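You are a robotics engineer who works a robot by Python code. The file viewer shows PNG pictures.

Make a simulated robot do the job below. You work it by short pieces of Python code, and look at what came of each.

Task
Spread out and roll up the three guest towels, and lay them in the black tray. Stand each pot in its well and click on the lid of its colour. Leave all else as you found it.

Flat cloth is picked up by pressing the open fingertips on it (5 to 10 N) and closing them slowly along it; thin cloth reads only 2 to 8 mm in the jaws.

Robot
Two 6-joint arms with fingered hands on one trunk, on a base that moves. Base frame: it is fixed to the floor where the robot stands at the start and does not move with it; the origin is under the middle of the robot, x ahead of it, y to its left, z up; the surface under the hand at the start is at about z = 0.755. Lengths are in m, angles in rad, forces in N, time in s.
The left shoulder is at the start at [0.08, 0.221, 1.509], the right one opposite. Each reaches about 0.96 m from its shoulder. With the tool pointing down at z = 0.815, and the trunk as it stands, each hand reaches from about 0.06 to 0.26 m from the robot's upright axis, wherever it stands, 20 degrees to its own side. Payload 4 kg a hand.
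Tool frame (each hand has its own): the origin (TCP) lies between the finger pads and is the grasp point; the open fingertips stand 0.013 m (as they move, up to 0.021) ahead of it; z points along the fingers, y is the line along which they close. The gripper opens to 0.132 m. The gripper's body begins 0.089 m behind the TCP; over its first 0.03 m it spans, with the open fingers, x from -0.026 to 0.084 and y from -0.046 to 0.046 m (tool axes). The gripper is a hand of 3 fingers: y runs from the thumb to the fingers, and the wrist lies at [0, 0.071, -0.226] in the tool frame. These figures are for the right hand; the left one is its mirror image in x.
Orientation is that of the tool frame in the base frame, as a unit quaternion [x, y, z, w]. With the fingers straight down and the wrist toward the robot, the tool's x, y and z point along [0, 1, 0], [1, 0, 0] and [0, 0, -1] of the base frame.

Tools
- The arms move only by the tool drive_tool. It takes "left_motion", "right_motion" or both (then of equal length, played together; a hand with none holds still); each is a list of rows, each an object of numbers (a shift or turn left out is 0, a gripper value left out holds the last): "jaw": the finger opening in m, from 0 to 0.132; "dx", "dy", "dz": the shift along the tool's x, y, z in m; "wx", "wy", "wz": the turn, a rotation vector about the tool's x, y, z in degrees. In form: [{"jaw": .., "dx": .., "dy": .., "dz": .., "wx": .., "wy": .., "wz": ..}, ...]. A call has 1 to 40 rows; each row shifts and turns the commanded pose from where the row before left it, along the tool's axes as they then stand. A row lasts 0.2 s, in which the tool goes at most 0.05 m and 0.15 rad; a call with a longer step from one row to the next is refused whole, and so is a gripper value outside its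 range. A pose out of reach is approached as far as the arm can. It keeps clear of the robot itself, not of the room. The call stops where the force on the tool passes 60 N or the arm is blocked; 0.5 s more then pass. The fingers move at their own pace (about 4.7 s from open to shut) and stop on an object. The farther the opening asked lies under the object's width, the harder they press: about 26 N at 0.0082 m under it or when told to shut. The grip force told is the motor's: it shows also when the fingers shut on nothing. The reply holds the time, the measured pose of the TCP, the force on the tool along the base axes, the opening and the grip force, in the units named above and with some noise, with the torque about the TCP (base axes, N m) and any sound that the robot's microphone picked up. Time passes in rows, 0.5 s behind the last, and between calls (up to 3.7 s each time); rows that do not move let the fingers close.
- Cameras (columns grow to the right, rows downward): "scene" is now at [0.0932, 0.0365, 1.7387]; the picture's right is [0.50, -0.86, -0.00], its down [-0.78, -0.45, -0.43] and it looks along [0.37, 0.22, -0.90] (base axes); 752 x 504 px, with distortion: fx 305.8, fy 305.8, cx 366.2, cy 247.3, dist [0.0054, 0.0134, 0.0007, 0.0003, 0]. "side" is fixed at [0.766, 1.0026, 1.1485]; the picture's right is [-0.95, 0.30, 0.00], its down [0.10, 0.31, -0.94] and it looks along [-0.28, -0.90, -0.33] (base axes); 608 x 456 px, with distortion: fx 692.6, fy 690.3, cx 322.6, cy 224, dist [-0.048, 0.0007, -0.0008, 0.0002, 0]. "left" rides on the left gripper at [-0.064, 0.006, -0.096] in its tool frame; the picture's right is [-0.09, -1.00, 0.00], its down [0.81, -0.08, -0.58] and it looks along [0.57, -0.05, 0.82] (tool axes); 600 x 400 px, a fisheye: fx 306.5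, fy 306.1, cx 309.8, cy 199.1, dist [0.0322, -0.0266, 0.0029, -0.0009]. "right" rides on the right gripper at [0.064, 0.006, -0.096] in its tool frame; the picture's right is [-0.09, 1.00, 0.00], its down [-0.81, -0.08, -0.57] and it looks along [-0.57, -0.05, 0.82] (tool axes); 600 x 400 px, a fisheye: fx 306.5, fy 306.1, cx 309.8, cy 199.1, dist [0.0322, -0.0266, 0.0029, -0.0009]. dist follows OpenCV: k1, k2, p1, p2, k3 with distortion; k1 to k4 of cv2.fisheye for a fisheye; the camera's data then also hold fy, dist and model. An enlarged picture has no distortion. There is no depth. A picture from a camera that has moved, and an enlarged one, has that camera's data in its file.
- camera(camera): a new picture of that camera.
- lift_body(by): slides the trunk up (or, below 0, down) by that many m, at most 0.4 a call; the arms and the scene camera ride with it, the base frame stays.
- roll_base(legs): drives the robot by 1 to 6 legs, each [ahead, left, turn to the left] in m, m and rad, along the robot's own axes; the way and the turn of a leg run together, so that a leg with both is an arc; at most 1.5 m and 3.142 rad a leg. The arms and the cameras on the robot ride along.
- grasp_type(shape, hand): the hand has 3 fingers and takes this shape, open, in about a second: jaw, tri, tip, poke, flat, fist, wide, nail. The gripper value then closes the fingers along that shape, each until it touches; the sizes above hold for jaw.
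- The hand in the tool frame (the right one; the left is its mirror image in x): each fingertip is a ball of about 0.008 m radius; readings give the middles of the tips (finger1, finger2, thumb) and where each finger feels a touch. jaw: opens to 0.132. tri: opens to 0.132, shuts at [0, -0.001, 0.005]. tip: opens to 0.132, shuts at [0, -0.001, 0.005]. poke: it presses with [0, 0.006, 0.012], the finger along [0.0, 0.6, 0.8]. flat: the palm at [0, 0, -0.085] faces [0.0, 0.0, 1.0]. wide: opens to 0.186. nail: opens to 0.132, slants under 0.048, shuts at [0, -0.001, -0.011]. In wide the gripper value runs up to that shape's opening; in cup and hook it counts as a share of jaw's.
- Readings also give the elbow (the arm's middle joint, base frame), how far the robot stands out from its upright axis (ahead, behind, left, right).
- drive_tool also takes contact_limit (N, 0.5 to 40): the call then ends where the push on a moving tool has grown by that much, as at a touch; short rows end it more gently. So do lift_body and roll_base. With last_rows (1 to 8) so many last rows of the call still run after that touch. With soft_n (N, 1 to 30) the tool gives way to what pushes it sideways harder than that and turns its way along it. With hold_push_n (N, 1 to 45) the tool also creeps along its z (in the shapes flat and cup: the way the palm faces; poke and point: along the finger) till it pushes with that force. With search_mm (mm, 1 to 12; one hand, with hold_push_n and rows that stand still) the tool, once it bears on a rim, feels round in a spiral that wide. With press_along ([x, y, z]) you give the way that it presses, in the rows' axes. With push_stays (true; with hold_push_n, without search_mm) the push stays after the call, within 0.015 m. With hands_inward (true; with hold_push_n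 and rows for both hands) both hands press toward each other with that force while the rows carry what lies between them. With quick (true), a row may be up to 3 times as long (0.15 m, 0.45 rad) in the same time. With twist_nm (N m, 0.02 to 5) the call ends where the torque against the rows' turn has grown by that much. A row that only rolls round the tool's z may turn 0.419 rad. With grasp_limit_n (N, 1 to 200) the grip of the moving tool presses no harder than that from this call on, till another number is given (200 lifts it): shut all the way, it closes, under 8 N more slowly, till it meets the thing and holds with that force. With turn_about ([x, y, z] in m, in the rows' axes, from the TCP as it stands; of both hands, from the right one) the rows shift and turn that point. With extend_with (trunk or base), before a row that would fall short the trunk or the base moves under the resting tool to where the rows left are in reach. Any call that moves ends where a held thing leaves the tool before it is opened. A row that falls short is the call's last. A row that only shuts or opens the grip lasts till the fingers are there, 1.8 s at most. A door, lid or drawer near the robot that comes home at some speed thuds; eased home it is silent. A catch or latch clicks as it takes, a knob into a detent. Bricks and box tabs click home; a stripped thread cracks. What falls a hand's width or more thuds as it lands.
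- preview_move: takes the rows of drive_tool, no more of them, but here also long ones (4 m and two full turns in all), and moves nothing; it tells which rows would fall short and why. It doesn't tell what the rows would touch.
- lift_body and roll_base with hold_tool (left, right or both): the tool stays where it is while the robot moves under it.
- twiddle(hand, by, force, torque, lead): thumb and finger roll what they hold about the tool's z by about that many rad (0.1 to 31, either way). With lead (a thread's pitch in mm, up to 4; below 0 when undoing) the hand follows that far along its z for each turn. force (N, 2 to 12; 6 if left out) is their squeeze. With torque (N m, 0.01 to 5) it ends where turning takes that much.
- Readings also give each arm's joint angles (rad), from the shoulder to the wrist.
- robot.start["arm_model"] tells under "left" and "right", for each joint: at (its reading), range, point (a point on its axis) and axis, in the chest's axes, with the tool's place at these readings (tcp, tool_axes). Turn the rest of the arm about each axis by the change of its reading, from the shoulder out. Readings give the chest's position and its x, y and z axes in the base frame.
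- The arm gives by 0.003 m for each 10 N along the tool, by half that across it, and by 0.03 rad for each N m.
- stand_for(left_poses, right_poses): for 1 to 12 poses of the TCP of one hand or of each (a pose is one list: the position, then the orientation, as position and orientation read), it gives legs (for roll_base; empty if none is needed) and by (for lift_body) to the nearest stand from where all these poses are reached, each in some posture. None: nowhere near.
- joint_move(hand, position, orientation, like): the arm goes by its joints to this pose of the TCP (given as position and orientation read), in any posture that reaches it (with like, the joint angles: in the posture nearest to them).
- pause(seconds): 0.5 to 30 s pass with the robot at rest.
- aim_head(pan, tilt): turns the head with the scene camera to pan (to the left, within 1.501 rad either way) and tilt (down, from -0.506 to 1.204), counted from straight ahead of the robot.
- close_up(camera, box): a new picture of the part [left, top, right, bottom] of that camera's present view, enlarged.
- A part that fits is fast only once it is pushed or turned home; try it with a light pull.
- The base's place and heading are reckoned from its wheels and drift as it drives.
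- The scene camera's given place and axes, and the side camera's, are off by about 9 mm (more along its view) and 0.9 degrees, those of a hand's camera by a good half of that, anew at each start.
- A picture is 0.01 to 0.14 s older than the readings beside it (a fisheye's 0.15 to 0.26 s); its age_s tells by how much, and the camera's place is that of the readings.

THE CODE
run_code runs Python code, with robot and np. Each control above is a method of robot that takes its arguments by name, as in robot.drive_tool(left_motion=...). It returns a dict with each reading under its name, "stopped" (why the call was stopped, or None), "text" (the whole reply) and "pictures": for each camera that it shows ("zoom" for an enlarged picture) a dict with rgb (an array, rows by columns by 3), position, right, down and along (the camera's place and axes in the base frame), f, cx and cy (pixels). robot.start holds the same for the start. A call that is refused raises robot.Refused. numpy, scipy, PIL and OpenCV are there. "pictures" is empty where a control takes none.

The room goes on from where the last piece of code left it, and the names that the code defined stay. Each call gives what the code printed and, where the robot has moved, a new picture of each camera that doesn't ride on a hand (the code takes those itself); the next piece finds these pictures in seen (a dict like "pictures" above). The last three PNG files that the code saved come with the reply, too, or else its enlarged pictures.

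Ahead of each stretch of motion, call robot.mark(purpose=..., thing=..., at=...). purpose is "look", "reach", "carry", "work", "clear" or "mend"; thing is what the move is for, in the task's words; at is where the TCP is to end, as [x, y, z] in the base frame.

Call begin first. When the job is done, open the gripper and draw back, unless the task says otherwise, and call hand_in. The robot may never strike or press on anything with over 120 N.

Request:
begin()

```text
The code runs in /workdir/runs/start0.
t: 0.0
left_position: [0.4421, 0.5939, 0.9007]
left_orientation: [0.706, 0.708, -0.001, 0.0]
left_ft_force: [0.0, 0.0, 0.0]
left_torque: [0.0, 0.0, 0.0]
left_grip_width: 0.1318
left_finger_force: 0.1
left_shape: jaw
left_fingertips: [[-0.0119, 0.0743, 0.0051], [0.0117, 0.0747, 0.0053], [0.0006, -0.0743, 0.0044]]
left_joint angles: [0.714, 0.571, 0.0, 0.86, -0.469, -1.955, -0.771]
left_elbow: [0.258, 0.374, 1.214]
right_position: [0.5665, -0.0245, 0.9013]
right_orientation: [0.707, 0.707, -0.001, 0.0]
right_ft_force: [0.0, 0.0, 0.0]
right_torque: [0.0, 0.0, 0.0]
right_grip_width: 0.1318
right_finger_force: 0.2
right_shape: jaw
right_fingertips: [[0.0108, 0.0733, 0.0051], [-0.0123, 0.0742, 0.0047], [-0.0003, -0.0749, 0.0041]]
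right_joint angles: [-0.339, 0.663, 0.0, 0.7, 0.239, -2.019, 0.368]
right_elbow: [0.326, -0.134, 1.237]
trunk travel left (down, up): [-0.761, 0.079]
robot x, y, heading: [0.0006, -0.0027, 0.005]
stands out: [0.7, 0.29, 0.65, 0.31]
chest position: [0.0045, 0.0024, 1.5086]
chest axes: [[1.0, 0.0, -0.003], [0.0, 1.0, -0.0016], [0.003, 0.0016, 1.0]]
head pan, tilt: [0.527, 1.121]
at 0 s; pictures: scene, side
```

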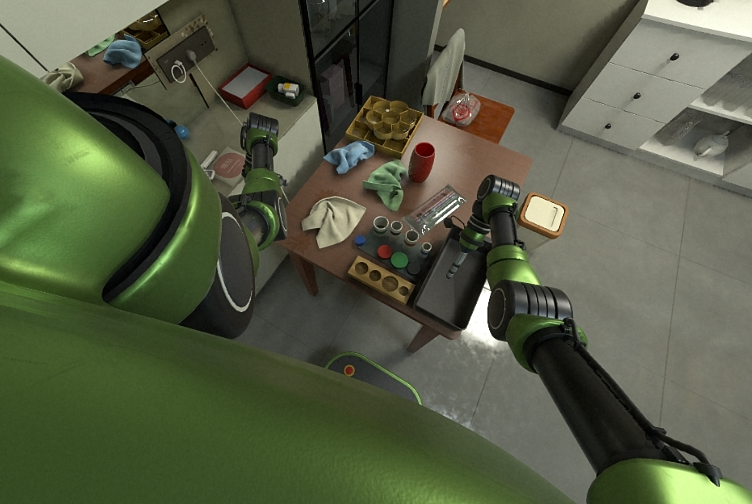

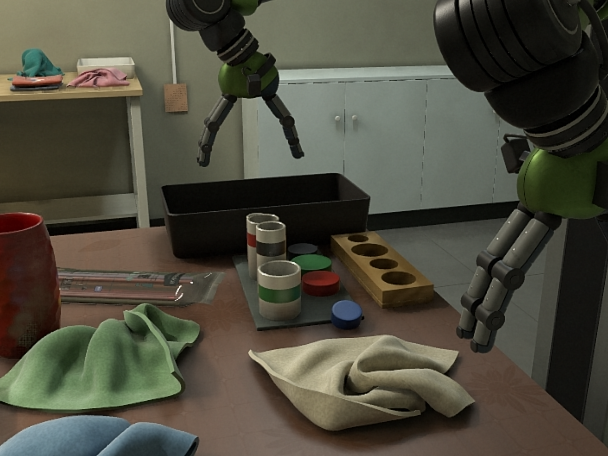

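```python
import numpy as np, cv2, json
from PIL import Image
print(robot.start.keys())
print(json.dumps({k:v for k,v in robot.start.items() if k not in('pictures','text')},default=str,indent=0)[:6000])
for k,p in robot.start['pictures'].items():
    print(k,{a:(b if a!='rgb' else b.shape) for a,b in p.items()})
r=robot.close_up(camera='scene',box=[270,90,550,350])
print(r['text'])
Image.fromarray(r['pictures']['zoom']['rgb']).save('a.png')
print({a:(b if a!='rgb' else b.shape) for a,b in r['pictures']['zoom'].items()})
r=robot.close_up(camera='scene',box=[340,200,460,320])
Image.fromarray(r['pictures']['zoom']['rgb']).save('b.png')
r=robot.close_up(camera='side',box=[220,190,450,350])
Image.fromarray(r['pictures']['zoom']['rgb']).save('c.png')
```

```text
dict_keys(['stopped', 'text', 't', 'left_position', 'left_orientation', 'left_ft_force', 'left_torque', 'left_grip_width', 'left_finger_force', 'left_shape', 'left_fingertips', 'left_joint angles', 'left_elbow', 'right_position', 'right_orientation', 'right_ft_force', 'right_torque', 'right_grip_width', 'right_finger_force', 'right_shape', 'right_fingertips', 'right_joint angles', 'right_elbow', 'trunk travel left (down, up)', 'robot x, y, heading', 'stands out', 'chest position', 'chest axes', 'head pan, tilt', 'pictures', 'arm_model'])
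{
"stopped": null,
"t": 0.0,
"left_position": [
0.4421,
0.5939,
0.9007
],
"left_orientation": [
0.706,
0.708,
-0.001,
0.0
],
"left_ft_force": [
0.0,
0.0,
0.0
],
"left_torque": [
0.0,
0.0,
0.0
],
"left_grip_width": 0.1318,
"left_finger_force": 0.1,
"left_shape": "jaw",
"left_fingertips": [
[
-0.0119,
0.0743,
0.0051
],
[
0.0117,
0.0747,
0.0053
],
[
0.0006,
-0.0743,
0.0044
]
],
"left_joint angles": [
0.714,
0.571,
0.0,
0.86,
-0.469,
-1.955,
-0.771
],
"left_elbow": [
0.258,
0.374,
1.214
],
"right_position": [
0.5665,
-0.0245,
0.9013
],
"right_orientation": [
0.707,
0.707,
-0.001,
0.0
],
"right_ft_force": [
0.0,
0.0,
0.0
],
"right_torque": [
0.0,
0.0,
0.0
],
"right_grip_width": 0.1318,
"right_finger_force": 0.2,
"right_shape": "jaw",
"right_fingertips": [
[
0.0108,
0.0733,
0.0051
],
[
-0.0123,
0.0742,
0.0047
],
[
-0.0003,
-0.0749,
0.0041
]
],
"right_joint angles": [
-0.339,
0.663,
0.0,
0.7,
0.239,
-2.019,
0.368
],
"right_elbow": [
0.326,
-0.134,
1.237
],
"trunk travel left (down, up)": [
-0.761,
0.079
],
"robot x, y, heading": [
0.0006,
-0.0027,
0.005
],
"stands out": [
0.7,
0.29,
0.65,
0.31
],
"chest position": [
0.0045,
0.0024,
1.5086
],
"chest axes": [
[
1.0,
0.0,
-0.003
],
[
0.0,
1.0,
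-0.0016
],
[
0.003,
0.0016,
1.0
]
],
"head pan, tilt": [
0.527,
1.121
],
"arm_model": {
"left": {
"at": [
0.71297,
0.57125,
0.0,
0.86062,
-0.46932,
-1.95459,
-0.77213
],
"range": [
[
-1.8675,
1.8675
],
[
-1.15192,
2.16421
],
[
0.0,
0.0
],
[
0.03491,
2.56563
],
[
-2.86234,
2.86234
],
[
-2.00713,
2.00713
],
[
-3.00197,
3.00197
]
],
"point": [
[
0.0752,
0.2183,
0.1043
],
[
0.0755,
0.2185,
0.0007
],
[
0.1218,
0.2584,
-0.0937
],
[
0.2539,
0.3724,
-0.2934
],
[
0.332,
0.44,
-0.3458
],
[
0.5063,
0.5907,
-0.3773
],
[
0.4616,
0.5908,
-0.4311
]
],
"axis": [
[
-0.003,
-0.0016,
1.0
],
[
0.6541,
-0.7564,
0.0008
],
[
0.0,
0.0,
0.0
],
[
0.6541,
-0.7564,
0.0008
],
[
-0.7495,
-0.648,
0.1352
],
[
0.5373,
-0.7149,
-0.4475
],
[
0.6391,
-0.001,
0.7691
]
],
"slides": [
false,
false,
false,
false,
false,
false,
false
],
"tcp": [
0.4367,
0.5911,
-0.6032
],
"tool_axes": [
[
-0.0011,
1.0,
0.0022
],
[
1.0,
0.0011,
0.0048
],
[
0.0048,
0.0022,
-1.0
]
]
},
"right": {
"at": [
-0.33824,
0.66305,
0.0,
0.6997,
0.23859,
-2.01987,
0.36844
],
"range": [
[
-1.8675,
1.8675
],
[
-1.15192,
2.16421
],
[
0.0,
0.0
],
[
0.03491,
2.56563
],
[
-2.86234,
2.86234
],
[
-2.00713,
2.00713
],
[
-3.00197,
3.00197
]
],
"point": [
[
0.0752,
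-0.2233,
0.1036
],
[
0.0755,
-0.2232,
0.0
],
[
0.1411,
-0.2001,
-0.0884
],
[
0.3223,
-0.1363,
-0.2713
],
[
0.4161,
-0.1032,
-0.3307
],
[
0.6309,
-0.0277,
-0.3779
],
[
0.5861,
-0.0276,
-0.4318
]
],
"axis": [
[
0.003,
0.0016,
-1.0
],
[
0.3318,
-0.9434,
-0.0005
],
[
0.0,
0.0,
0.0
],
[
0.3318,
-0.9434,
-0.0005
],
[
0.9236,
0.3249,
-0.2033
],
[
0.277,
-0.9325,
-0.2318
],
[
-0.6395,
0.0011,
-0.7688
]
],
"slides": [
false,
false,
false,
false,
false,
false,
false
],
"tcp": [
0.5611,
-0.0273,
-0.6039
],
"tool_axes": [
[
-0.0001,
1.0,
0.0016
],
[
1.0,
0.0001,
0.0042
],
[
0.0042,
0.0016,
-1.0
]
]
}
}
}
scene {'position': array([0.0932, 0.0365, 1.7387]), 'right': array([ 5.032e-01, -8.642e-01, -2.000e-04]), 'down': array([-0.7796, -0.4539, -0.4316]), 'along': array([ 0.3729,  0.2173, -0.9021]), 'f': 305.8, 'cx': 366.2, 'cy': 247.3, 'fy': 305.8, 'dist': array([0.0054, 0.0134, 0.0007, 0.0003, 0.    ]), 'model': 'radial', 'age_s': 0.05, 'rgb': (504, 752, 3)}
right {'position': array([0.5729, 0.0399, 0.9976]), 'right': array([ 0.9957, -0.0923, -0.002 ]), 'down': array([-0.0742, -0.8132,  0.5773]), 'along': array([-0.0549, -0.5747, -0.8165]), 'f': 306.5, 'cx': 309.8, 'cy': 199.1, 'fy': 306.1, 'dist': array([ 0.0322, -0.0266,  0.0029, -0.0009]), 'model': 'fisheye', 'age_s': 0.2, 'rgb': (400, 600, 3)}
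left {'position': array([0.4487, 0.5291, 0.997 ]), 'right': array([-0.9956, -0.0942,  0.0016]), 'down': array([-0.0762,  0.8155,  0.5737]), 'along': array([-0.0553,  0.571 , -0.819 ]), 'f': 306.5, 'cx': 309.8, 'cy': 199.1, 'fy': 306.1, 'dist': array([ 0.0322, -0.0266,  0.0029, -0.0009]), 'model': 'fisheye', 'age_s': 0.204, 'rgb': (400, 600, 3)}
side {'position': array([0.766 , 1.0026, 1.1485]), 'right': array([-0.9544,  0.2984,  0.    ]), 'down': array([ 0.0982,  0.3141, -0.9443]), 'along': array([-0.2818, -0.9013, -0.3291]), 'f': 692.6, 'cx': 322.6, 'cy': 224.0, 'fy': 690.3, 'dist': array([-0.048 ,  0.0007, -0.0008,  0.0002,  0.    ]), 'model': 'radial', 'age_s': 0.044, 'rgb': (456, 608, 3)}
1.94 times; it has an f, cx and cy of its own
{'position': array([0.0932, 0.0365, 1.7387]), 'right': array([ 5.032e-01, -8.642e-01, -2.000e-04]), 'down': array([-0.7796, -0.4539, -0.4316]), 'along': array([ 0.3729,  0.2173, -0.9021]), 'f': 593.2, 'cx': 291.6, 'cy': 304.5, 'age_s': 0.05, 'rgb': (503, 752, 3)}
at 0 s; pictures: a.png, b.png, c.png
```

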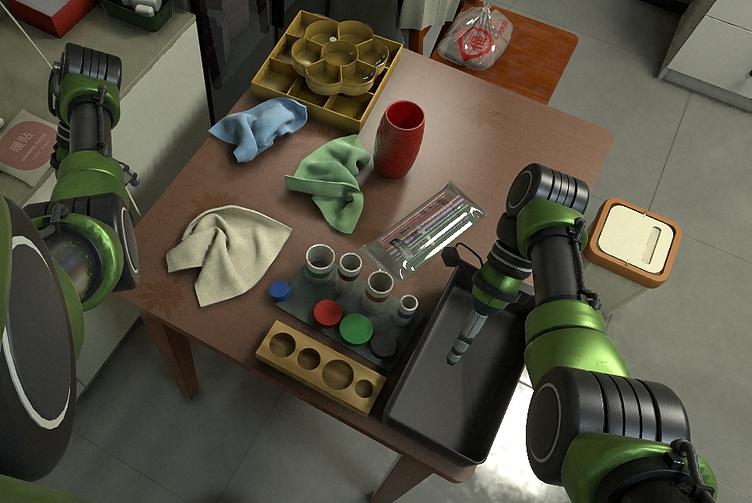

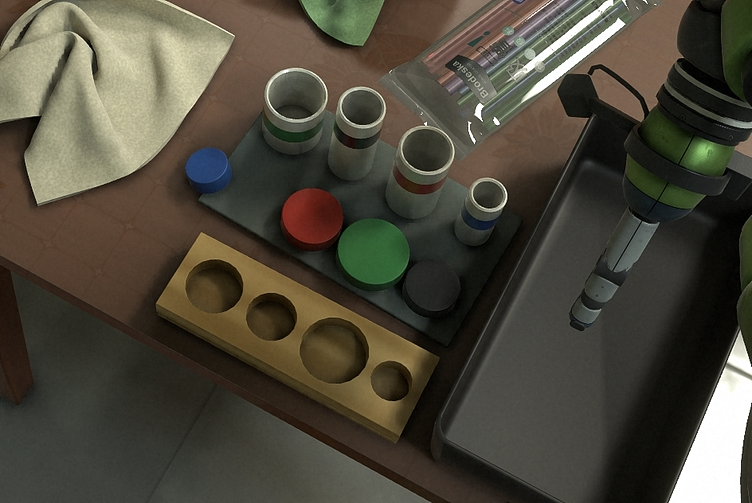

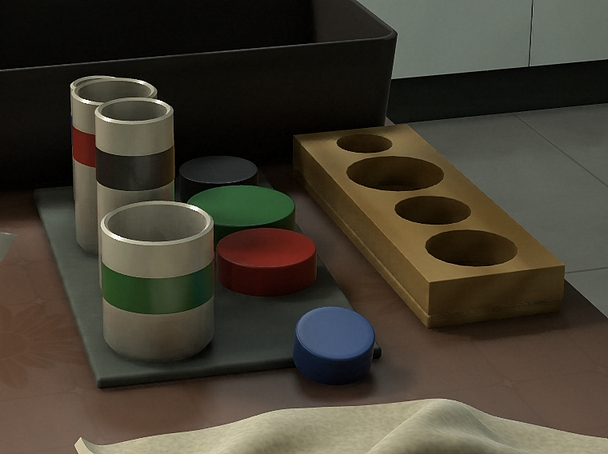

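```python
from scipy.spatial.transform import Rotation as Rot
from scipy.optimize import least_squares
def camR(p): 
    R=np.stack([p['right'],p['down'],p['along']],1).astype(float)
    u,s,vt=np.linalg.svd(R); return u@vt
def camK(p): return np.array([[p['f'],0,p['cx']],[0,p.get('fy',p['f']),p['cy']],[0,0,1.]])
def proj(p,X):
    X=np.asarray(X,float); sh=X.shape[:-1]
    Xc=(X.reshape(-1,3)-p['position'])@camR(p)
    K=camK(p)
    if p.get('model')=='fisheye':
        r=np.hypot(Xc[:,0],Xc[:,1])+1e-12; th=np.arctan2(r,Xc[:,2]); k=p['dist']
        td=th*(1+k[0]*th**2+k[1]*th**4+k[2]*th**6+k[3]*th**8)
        td=np.where(th>1.45,1e3,td)
        x=Xc[:,0]/r*td;y=Xc[:,1]/r*td
    else:
        x=Xc[:,0]/Xc[:,2];y=Xc[:,1]/Xc[:,2]
        if 'dist' in p:
            k1,k2,p1,p2,k3=p['dist']; r2=x*x+y*y; s=1+k1*r2+k2*r2**2+k3*r2**3
            x,y=x*s+2*p1*x*y+p2*(r2+2*x*x), y*s+p1*(r2+2*y*y)+2*p2*x*y
    return np.stack([K[0,0]*x+K[0,2],K[1,1]*y+K[1,2]],-1).reshape(*sh,2)
def ray(p,uv):
    uv=np.asarray(uv,float).reshape(-1,1,2);K=camK(p)
    if p.get('model')=='fisheye': n=cv2.fisheye.undistortPoints(uv,K,np.array(p['dist'],float))
    else: n=cv2.undistortPoints(uv,K,np.array(p.get('dist',np.zeros(5)),float))
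    n=n.reshape(-1,2); d=np.c_[n,np.ones(len(n))]@camR(p).T
    return d/np.linalg.norm(d,axis=1,keepdims=True)
def onz(p,uv,z):
    d=ray(p,uv); t=(z-p['position'][2])/d[:,2]
    return (p['position']+d*t[:,None]).squeeze()
def tri(*obs):
    A=np.zeros((3,3));b=np.zeros(3);L=[]
    for p,uv in obs:
        d=ray(p,uv)[0];M=np.eye(3)-np.outer(d,d);A+=M;b+=M@p['position'];L.append((M,p['position']))
    X=np.linalg.solve(A,b)
    return X,[float(np.linalg.norm(M@(X-c))) for M,c in L]
def ortho(p,z,xr,yr,res=0.001,grid=0.05):
    # picture: up = +x, left = +y
    xs=np.arange(xr[1],xr[0],-res);ys=np.arange(yr[1],yr[0],-res)
    X=np.stack(list(np.meshgrid(xs,ys,indexing='ij'))+[np.full((len(xs),len(ys)),z)],-1)
    uv=proj(p,X).astype(np.float32)
    im=cv2.remap(p['rgb'],uv[...,0],uv[...,1],cv2.INTER_CUBIC).copy()
    if grid:
        ov=im.copy()
        for x in np.arange(np.ceil(xr[0]/grid)*grid,xr[1],grid):
            r=int(round((xr[1]-x)/res));cv2.line(ov,(0,r),(im.shape[1],r),(255,255,0),1)
        for y in np.arange(np.ceil(yr[0]/grid)*grid,yr[1],grid):
            c=int(round((yr[1]-y)/res));cv2.line(ov,(c,0),(c,im.shape[0]),(255,255,0),1)
        im=cv2.addWeighted(im,0.78,ov,0.22,0)
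        for x in np.arange(np.ceil(xr[0]/grid)*grid,xr[1],grid):
            r=int(round((xr[1]-x)/res));cv2.putText(im,'%.2f'%x,(2,r-2),0,0.4,(0,255,255),1)
        for y in np.arange(np.ceil(yr[0]/grid)*grid,yr[1],grid):
            c=int(round((yr[1]-y)/res));cv2.putText(im,'%.2f'%y,(c+2,12),0,0.4,(0,255,255),1)
    return im
def save(im,n): Image.fromarray(im).save(n)
def zoom(cam,box): return robot.close_up(camera=cam,box=box)['pictures']['zoom']
def pic(cam): return robot.camera(camera=cam)['pictures'][cam]
np.set_printoptions(precision=4,suppress=True)
S0=robot.start['pictures']
zs=zoom('scene',[270,85,550,350])
save(ortho(zs,0.755,(0.3,1.2),(-0.25,0.75),0.001),'a.png')
save(np.vstack([S0['left']['rgb'],S0['right']['rgb']]),'b.png')
z2=zoom('scene',[295,130,425,255]); save(z2['rgb'],'c.png')
```

```text
at 0 s; pictures: a.png, b.png, c.png
```

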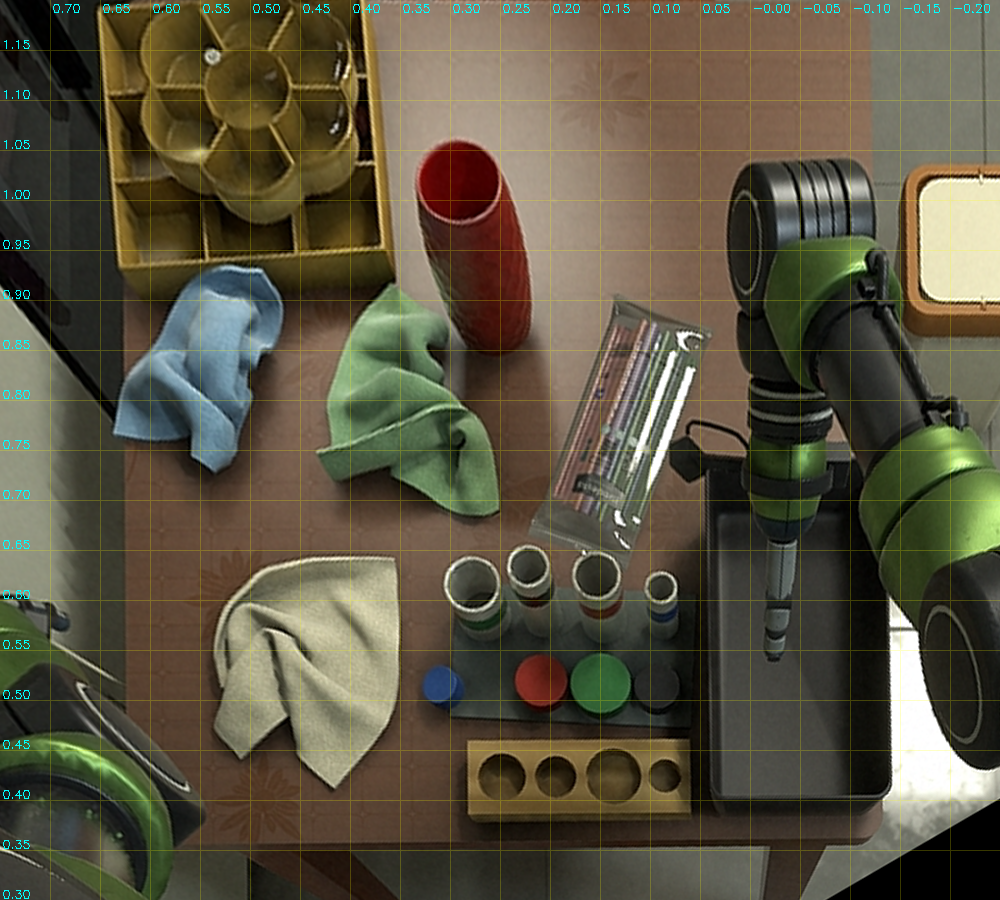

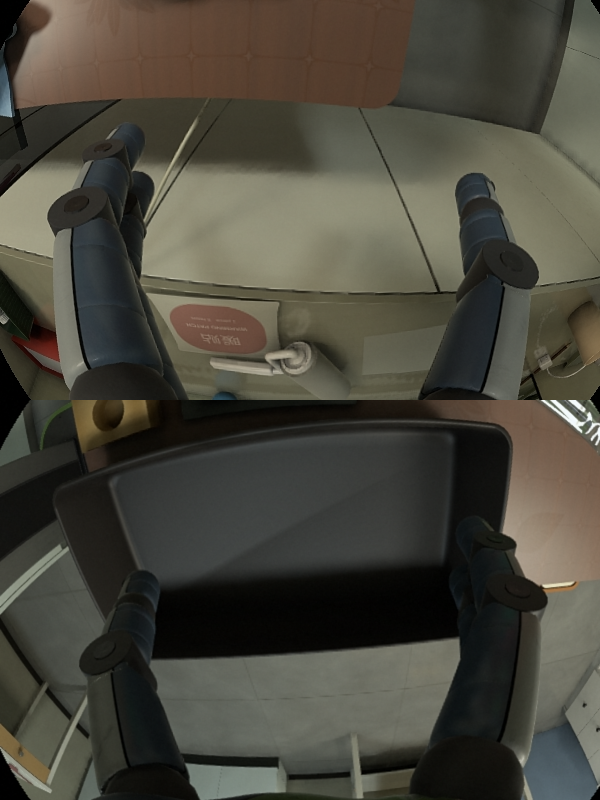

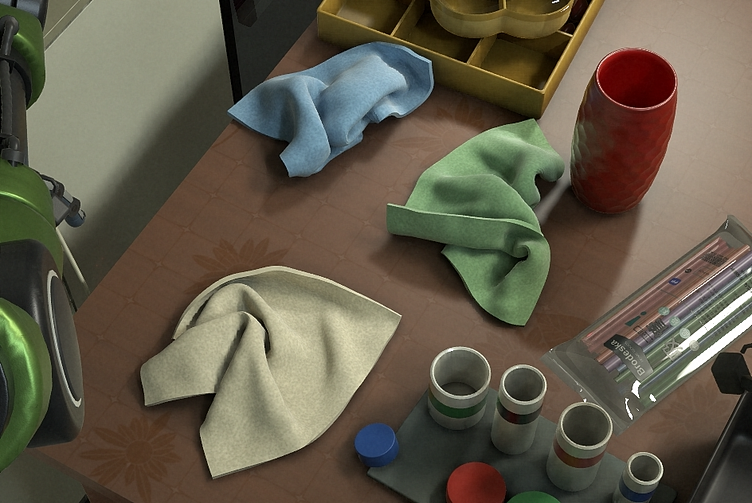

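```python
zb=zoom('scene',[295,185,375,255]); save(zb['rgb'],'a.png')
zb2=zoom('side',[235,310,485,456]); save(zb2['rgb'],'b.png')
zg=zoom('side',[0,280,230,456]); save(zg['rgb'],'c.png')
print(zb['f'],zb2['f'])
```

```text
2198.9 1670.7
at 0 s; pictures: a.png, b.png, c.png
```

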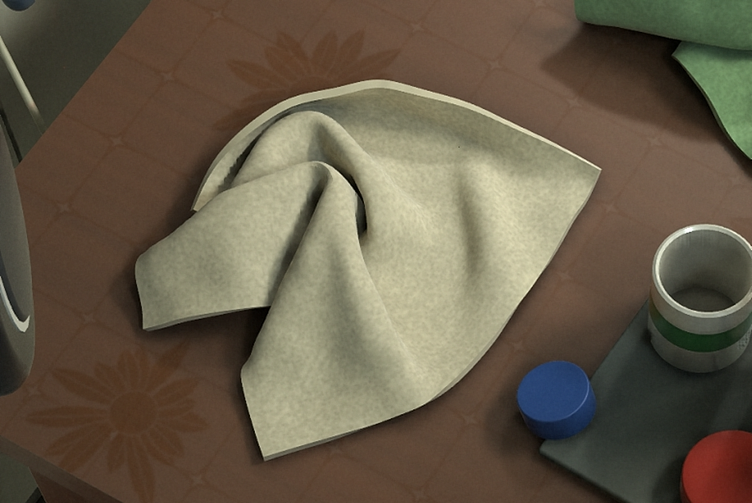

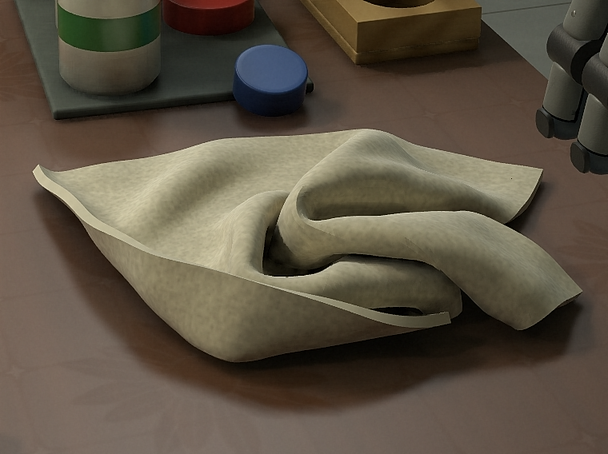

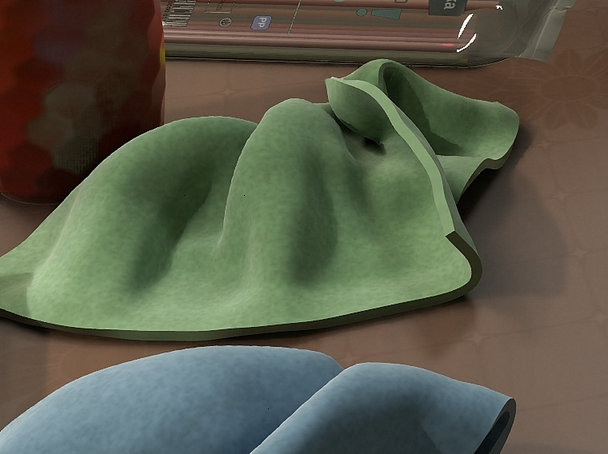

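```python
st=robot.start
def tips(r,h):
    R=Rot.from_quat(r[h+'_orientation']).as_matrix()
    return np.array(r[h+'_position'])+np.array(r[h+'_fingertips'])@R.T
def mark(p,X,rad=None,col=(255,0,0),im=None):
    im=p['rgb'].copy() if im is None else im
    for x in np.atleast_2d(X):
        uv=proj(p,x); 
        r=4 if rad is None else p['f']*rad/((x-p['position'])@p['along'])
        if np.all(np.abs(uv)<1e4): cv2.circle(im,(int(uv[0]*16),int(uv[1]*16)),int(r*16),col,1,cv2.LINE_AA,4)
    return im
TT=np.vstack([tips(st,'left'),tips(st,'right')]);print(TT)
print(proj(S0['scene'],TT),proj(S0['side'],TT))
c1=zoom('scene',[420,235,500,295]);c2=zoom('side',[180,100,320,190]);c3=zoom('side',[420,280,540,370]);c4=zoom('scene',[255,160,325,250])
save(np.vstack([mark(c1,TT,0.008),mark(c4,TT,0.008)]),'a.png')
save(np.vstack([mark(c2,TT,0.008),mark(c3,TT,0.008)]),'b.png')
print(c1['rgb'].shape,c2['rgb'].shape,c3['rgb'].shape,c4['rgb'].shape)
for c in (c1,c4,c2,c3): print(proj(c,TT))
```

```text
[[ 0.5164  0.5822  0.8955]
 [ 0.5168  0.6058  0.8953]
 [ 0.3678  0.5943  0.8964]
 [ 0.6398 -0.0137  0.8961]
 [ 0.6407 -0.0368  0.8965]
 [ 0.4916 -0.0248  0.8973]]
[[289.9714 184.2864]
 [284.4299 181.4244]
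 [259.2726 215.062 ]
 [468.5308 234.584 ]
 [475.6893 237.616 ]
 [453.007  274.8285]] [[468.7584 330.3407]
 [483.7919 344.9769]
 [636.7495 309.5923]
 [200.4401 161.8704]
 [197.7387 158.1316]
 [294.1139 152.5447]]
(503, 752, 3) (454, 608, 3) (454, 608, 3) (503, 752, 3)
[[-1050.5213  -425.7712]
 [-1096.9996  -449.7771]
 [-1308.007   -167.3323]
 [  448.1546    -3.4014]
 [  508.0607    22.0245]
 [  317.9512   334.3396]]
[[ 375.4525  135.6525]
 [ 344.467   119.6486]
 [ 203.7953  307.9451]
 [1374.5697  417.2324]
 [1414.5071  434.183 ]
 [1287.7674  642.3931]]
[[1253.9764 1034.4797]
 [1319.8483 1098.7438]
 [1993.6906  947.2228]
 [  89.4674  300.691 ]
 [  77.693   284.3994]
 [ 495.8401  260.4787]]
[[  246.2064   252.4883]
 [  321.8981   326.3327]
 [ 1096.1942   152.2235]
 [-1091.9031  -590.6907]
 [-1105.4326  -609.4109]
 [ -624.9499  -636.8976]]
at 0 s; pictures: a.png, b.png
```

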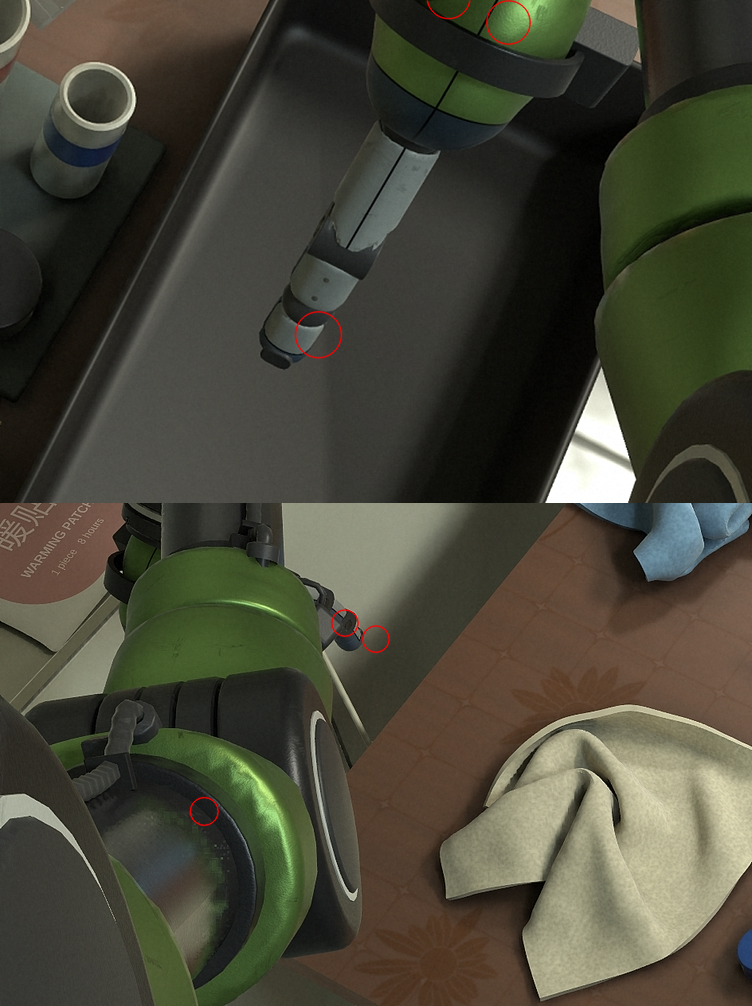

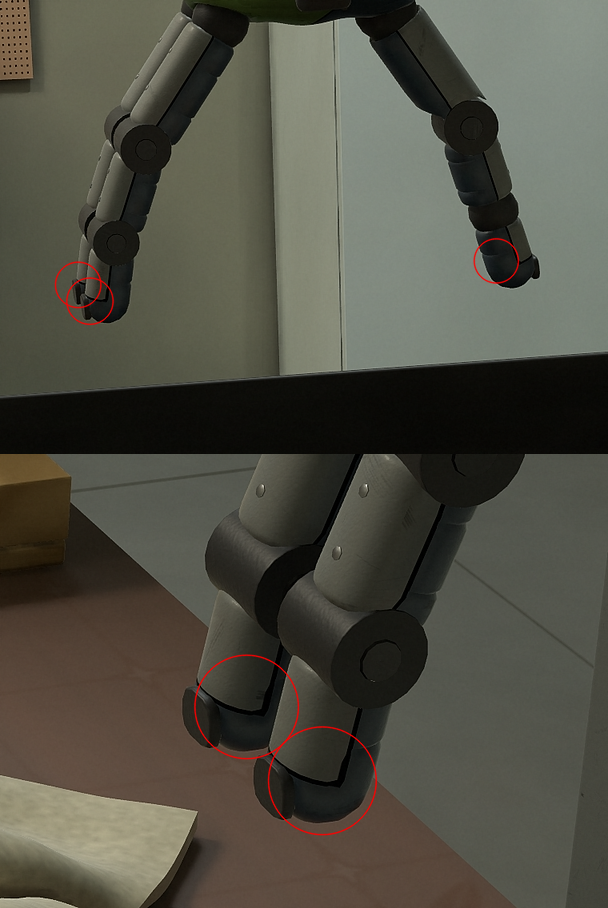

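```python
pa=zoom('scene',[340,208,445,308]); pb=zoom('side',[228,200,442,345])
def up(im,k): return cv2.resize(im,None,fx=k,fy=k,interpolation=cv2.INTER_CUBIC)
def bright(im,g=0.7): return (255*(im/255.)**g).astype(np.uint8)
save(up(bright(pa['rgb']),2),'a.png'); save(up(bright(pb['rgb']),2),'b.png')
print(pa['f'],pb['f'])
```

```text
1539.8 1962.6
at 0 s; pictures: a.png, b.png
```

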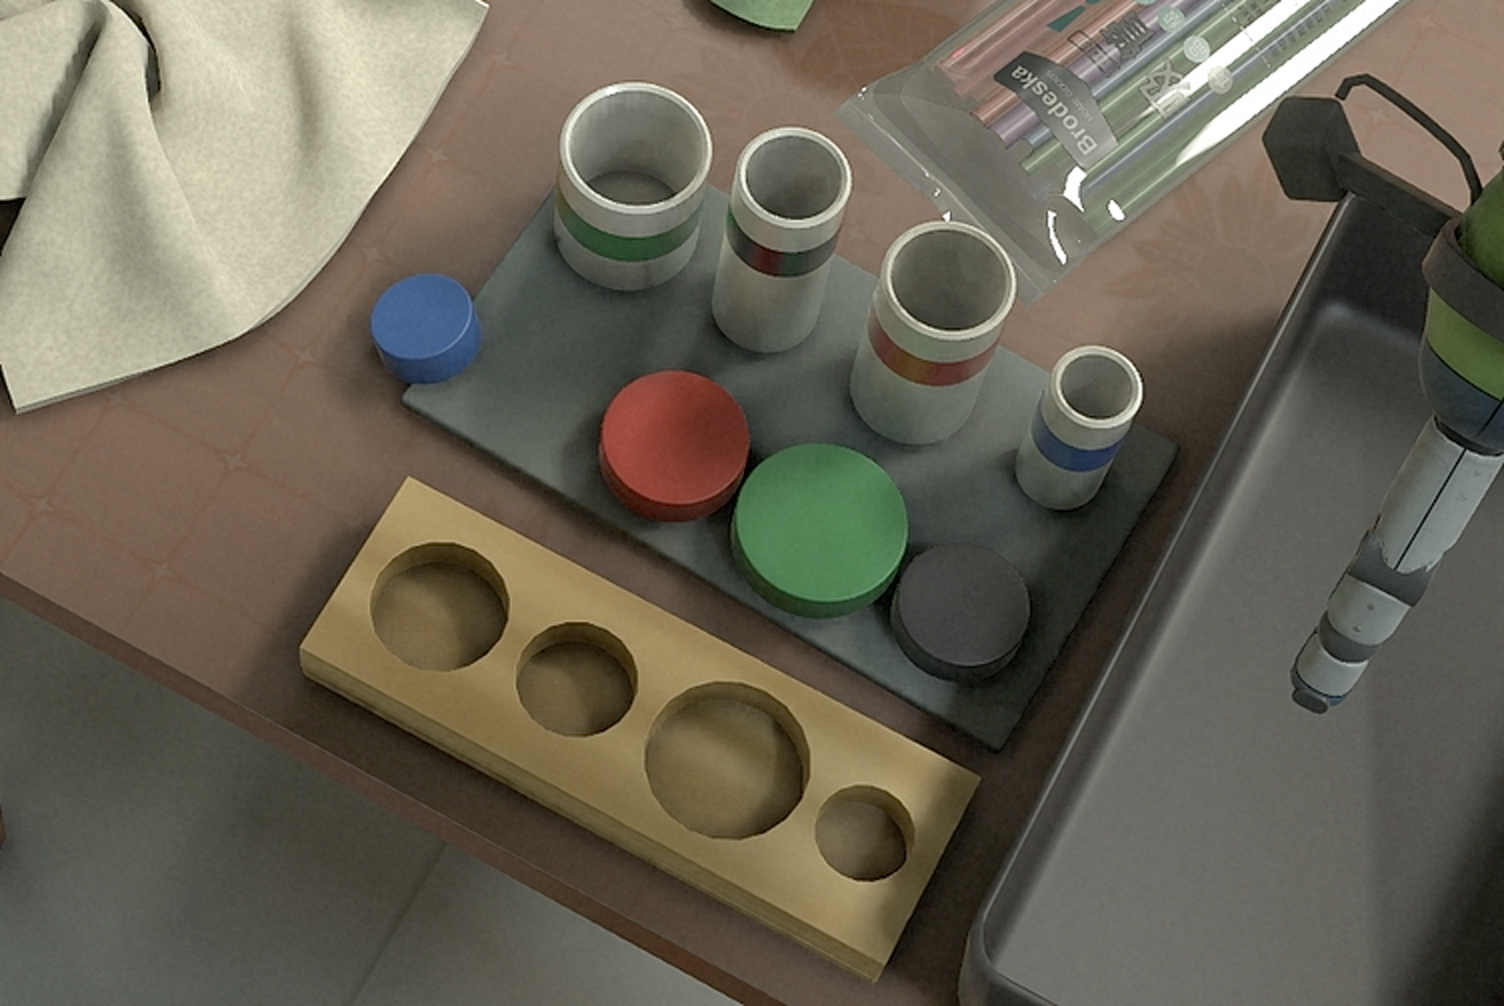

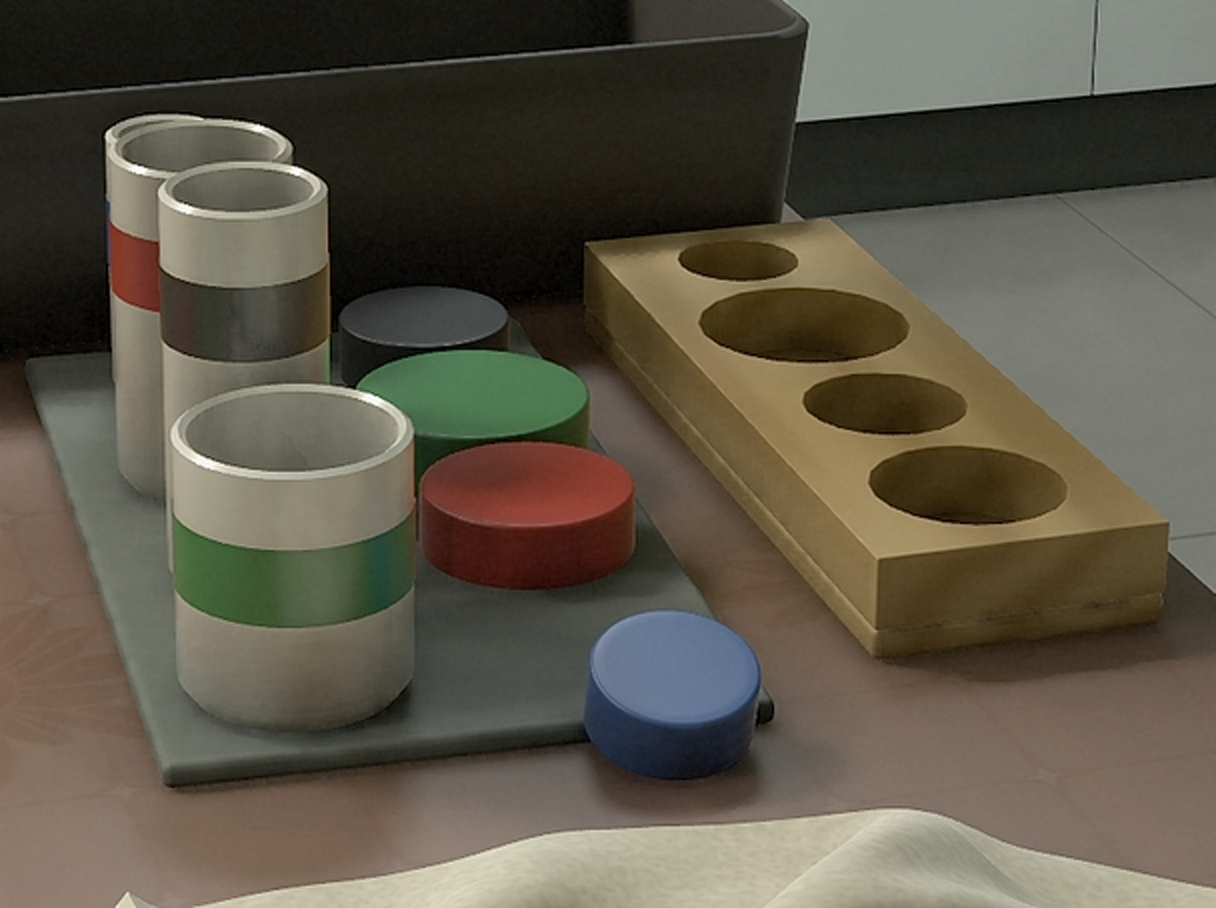

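```python
CAL={k:np.zeros(6) for k in('scene','side','left','right')}
def adj(p,c):
    q=dict(p);R=camR(p);R2=R@Rot.from_rotvec(c[3:]).as_matrix()
    q['position']=p['position']+R@c[:3];q['right'],q['down'],q['along']=R2.T;return q
h=lambda u:(np.array(u,float)-0.5)/2
names=['rFL','rNL','rFR','rNR','w1','w2','w3','w4','pG','pK','pR','lB','lR','lG','lK','tA']
uS=[(409,477),(300,651),(980,776),(880,966),(440,606),(577,679),(727,759),(864,833),(636,146),(793,177),(948,281),(423,317),(675,437),(820,523),(964,606),(488,5)]
uD=[(878,560),(1168,522),(585,242),(828,218),(968,485),(885,404),(804,324),(738,261),(293,430),(243,189),(200,145),(675,668),(528,484),(473,394),(424,316),(128,893)]
X0=np.array([tri((pa,h(a)),(pb,h(b)))[0] for a,b in zip(uS,uD)])
known=[('scene',c1,TT[5],(284,340),3),('scene',c4,TT[0],(349,134),5),('side',c2,TT[3],(104,299),3),('side',c2,TT[5],(510,265),3),('side',c3,TT[0],(245,244),6),('side',c3,TT[1],(322,315),6)]
sig=np.array([.005,.005,.008,.009,.009,.009])
def res(v):
    cs={'scene':v[:6],'side':v[6:12]};X=v[12:].reshape(-1,3);r=[v[:6]/sig,v[6:12]/sig]
    r.append(((proj(adj(pa,cs['scene']),X)-h(uS))/1.0).ravel());r.append(((proj(adj(pb,cs['side']),X)-h(uD))/1.0).ravel())
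    for n,p,x,u,s in known: r.append((proj(adj(p,cs[n]),x)-u)/s)
    r.append((X[:8,2]-X[:8,2].mean())/0.0003)
    return np.concatenate(r)
o=least_squares(res,np.r_[np.zeros(12),X0.ravel()]);print(o.cost,o.x[:6],o.x[6:12])
CAL['scene']=o.x[:6];CAL['side']=o.x[6:12]
OBJ=dict(zip(names,o.x[12:].reshape(-1,3)))
for k,v in OBJ.items():print(k,v)
print(res(o.x)[-20:-8])
cov=np.linalg.inv(o.jac.T@o.jac);print(np.sqrt(np.diag(cov))[12:18])
Z=lambda cam,box:adj(zoom(cam,box),CAL[cam])
zb_=adj(zb,CAL['scene']);zb2_=adj(zb2,CAL['side'])
for a,b in[((600,168),(37,167)),((263,458),(543,169)),((143,328),(582,291)),((193,210),(450,315))]: print(tri((zb_,a),(zb2_,b)))
print(tri((adj(pa,CAL['scene']),h((235,462))),(adj(pb,CAL['side']),h((1047,775)))))
print(tri((adj(pa,CAL['scene']),h((368,255))),(adj(pb,CAL['side']),h((560,815)))))
```

```text
6.139234754380846 [ 0.0019 -0.0011  0.0025  0.0009  0.011   0.0014] [ 0.0005  0.0029 -0.0054  0.003  -0.004  -0.0074]
rFL [0.4581 0.2648 0.7811]
rNL [0.3862 0.2638 0.781 ]
rFR [0.4587 0.0498 0.7813]
rNR [0.387  0.0494 0.7811]
w1 [0.4225 0.2319 0.7811]
w2 [0.4226 0.1798 0.7811]
w3 [0.4228 0.1239 0.7812]
w4 [0.4229 0.074  0.7811]
pG [0.5885 0.2507 0.822 ]
pK [0.5853 0.1923 0.8568]
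pR [0.582  0.132  0.8474]
lB [0.5156 0.2929 0.7755]
lR [0.5184 0.1941 0.7773]
lG [0.515  0.1362 0.777 ]
lK [0.5123 0.0805 0.777 ]
tA [0.6438 0.3401 0.7671]
[ 0.1531 -0.4006  0.3446  0.7786  0.4069  0.1039 -0.2139 -0.8308  0.2511
  0.2103 -0.2241  0.5151]
[0.0009 0.0012 0.0009 0.0009 0.0013 0.001 ]
(array([0.6445, 0.3408, 0.7661]), [0.0001368047810869232, 0.0001368047810869716])
(array([0.4189, 0.401 , 0.7616]), [0.0007459901865555728, 0.0007459901865554684])
(array([0.4495, 0.4938, 0.7608]), [0.0009299983802952291, 0.0009299983802955041])
(array([0.5151, 0.5069, 0.7707]), [0.0005306712260173764, 0.0005306712260174046])
(array([0.4425, 0.326 , 0.7557]), [0.00045343599243849106, 0.00045343599243872557])
(array([0.5429, 0.3246, 0.758 ]), [0.00815554145376716, 0.008155541453767063])
at 0 s; pictures: none, as the robot has not moved
```

```python
import time,os
print(os.cpu_count())
AM=robot.start['arm_model']
def rodr(a,t):
    K=np.array([[0,-a[2],a[1]],[a[2],0,-a[0]],[-a[1],a[0],0]]);return np.eye(3)+np.sin(t)*K+(1-np.cos(t))*K@K
IDX=[0,1,3,4,5,6]
ARM={}
for hnd in AM:
    m=AM[hnd];ax=np.array(m['axis'])[IDX];ax/=np.linalg.norm(ax,axis=1,keepdims=True)
    Rt=np.array(m['tool_axes']).T;u,s,vt=np.linalg.svd(Rt)
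    ARM[hnd]=dict(at=np.array(m['at'])[IDX],pt=np.array(m['point'])[IDX],ax=ax,rg=np.array(m['range'])[IDX],tcp=np.array(m['tcp']),R=u@vt)
def fk(hnd,q,full=False):
    m=ARM[hnd];R=np.eye(3);t=np.zeros(3);P=[];A=[]
    for i in range(6):
        P.append(R@m['pt'][i]+t);A.append(R@m['ax'][i])
        Ri=rodr(m['ax'][i],q[i]-m['at'][i]);t=t+R@(m['pt'][i]-Ri@m['pt'][i]);R=R@Ri
    p=R@m['tcp']+t;Rt=R@m['R']
    return (p,Rt,np.array(P),np.array(A)) if full else (p,Rt)
def ik(hnd,p,R,q0,chest,it=60,lim=True):
    q=np.array(q0,float);pc=np.array(p)-chest;rg=ARM[hnd]['rg']
    for k in range(it):
        x,Rx,P,A=fk(hnd,q,True)
        e=np.r_[pc-x,0.3*Rot.from_matrix(R@Rx.T).as_rotvec()]
        if np.linalg.norm(e)<2e-4:break
        J=np.vstack([np.cross(A,x-P).T,0.3*A.T])
        dq=J.T@np.linalg.solve(J@J.T+2e-4*np.eye(6),e)
        dq*=min(1,0.4/np.abs(dq).max());q+=dq
        if lim:q=np.clip(q,rg[:,0],rg[:,1])
    return q,float(np.linalg.norm(e))
def margin(hnd,q): rg=ARM[hnd]['rg'];return np.minimum(q-rg[:,0],rg[:,1]-q)
R0=np.array([[0,1,0],[1,0,0],[0,0,-1.]]).T
def ori(yaw=0,pitch=0,roll=0):
    # yaw about base z; pitch>0: hand leans to the fingers' side (tips point toward the thumb's side); roll>0: hand leans to the right of its heading
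    return Rot.from_euler('z',yaw,degrees=True).as_matrix()@Rot.from_euler('y',pitch,degrees=True).as_matrix()@Rot.from_euler('x',roll,degrees=True).as_matrix()@R0
for hnd in ARM:
    x,Rx,P,A=fk(hnd,ARM[hnd]['at'],True);print(hnd,(P-x)@Rx,A[-1]@Rx)
    print(np.linalg.norm(P[2]-P[1]),np.linalg.norm(P[4]-P[2]))
zc=Z('scene',[150,60,340,260]);save(up(zc['rgb'],1.5),'a.png')
save(up(bright(S0['left']['rgb']),2),'b.png')
zd=Z('scene',[260,230,500,420]);save(bright(zd['rgb']),'c.png')
```

```text
2
left [[-0.3708 -0.3585 -0.71  ]
 [-0.3709 -0.3587 -0.6064]
 [-0.2178 -0.1815 -0.3112]
 [-0.1504 -0.1036 -0.2582]
 [ 0.      0.0707 -0.2256]
 [ 0.0001  0.0257 -0.172 ]] [-0.      0.6428 -0.766 ]
0.37683760428067686 0.34409280724827707
right [[-0.1948 -0.4829 -0.7098]
 [-0.1949 -0.4831 -0.6062]
 [-0.1084 -0.2374 -0.3338]
 [-0.0754 -0.1439 -0.2739]
 [-0.      0.0707 -0.2257]
 [-0.      0.0257 -0.172 ]] [-0.0001 -0.6427  0.7661]
0.3769158261468998 0.34408063008544965
at 0 s; pictures: a.png, b.png, c.png
```

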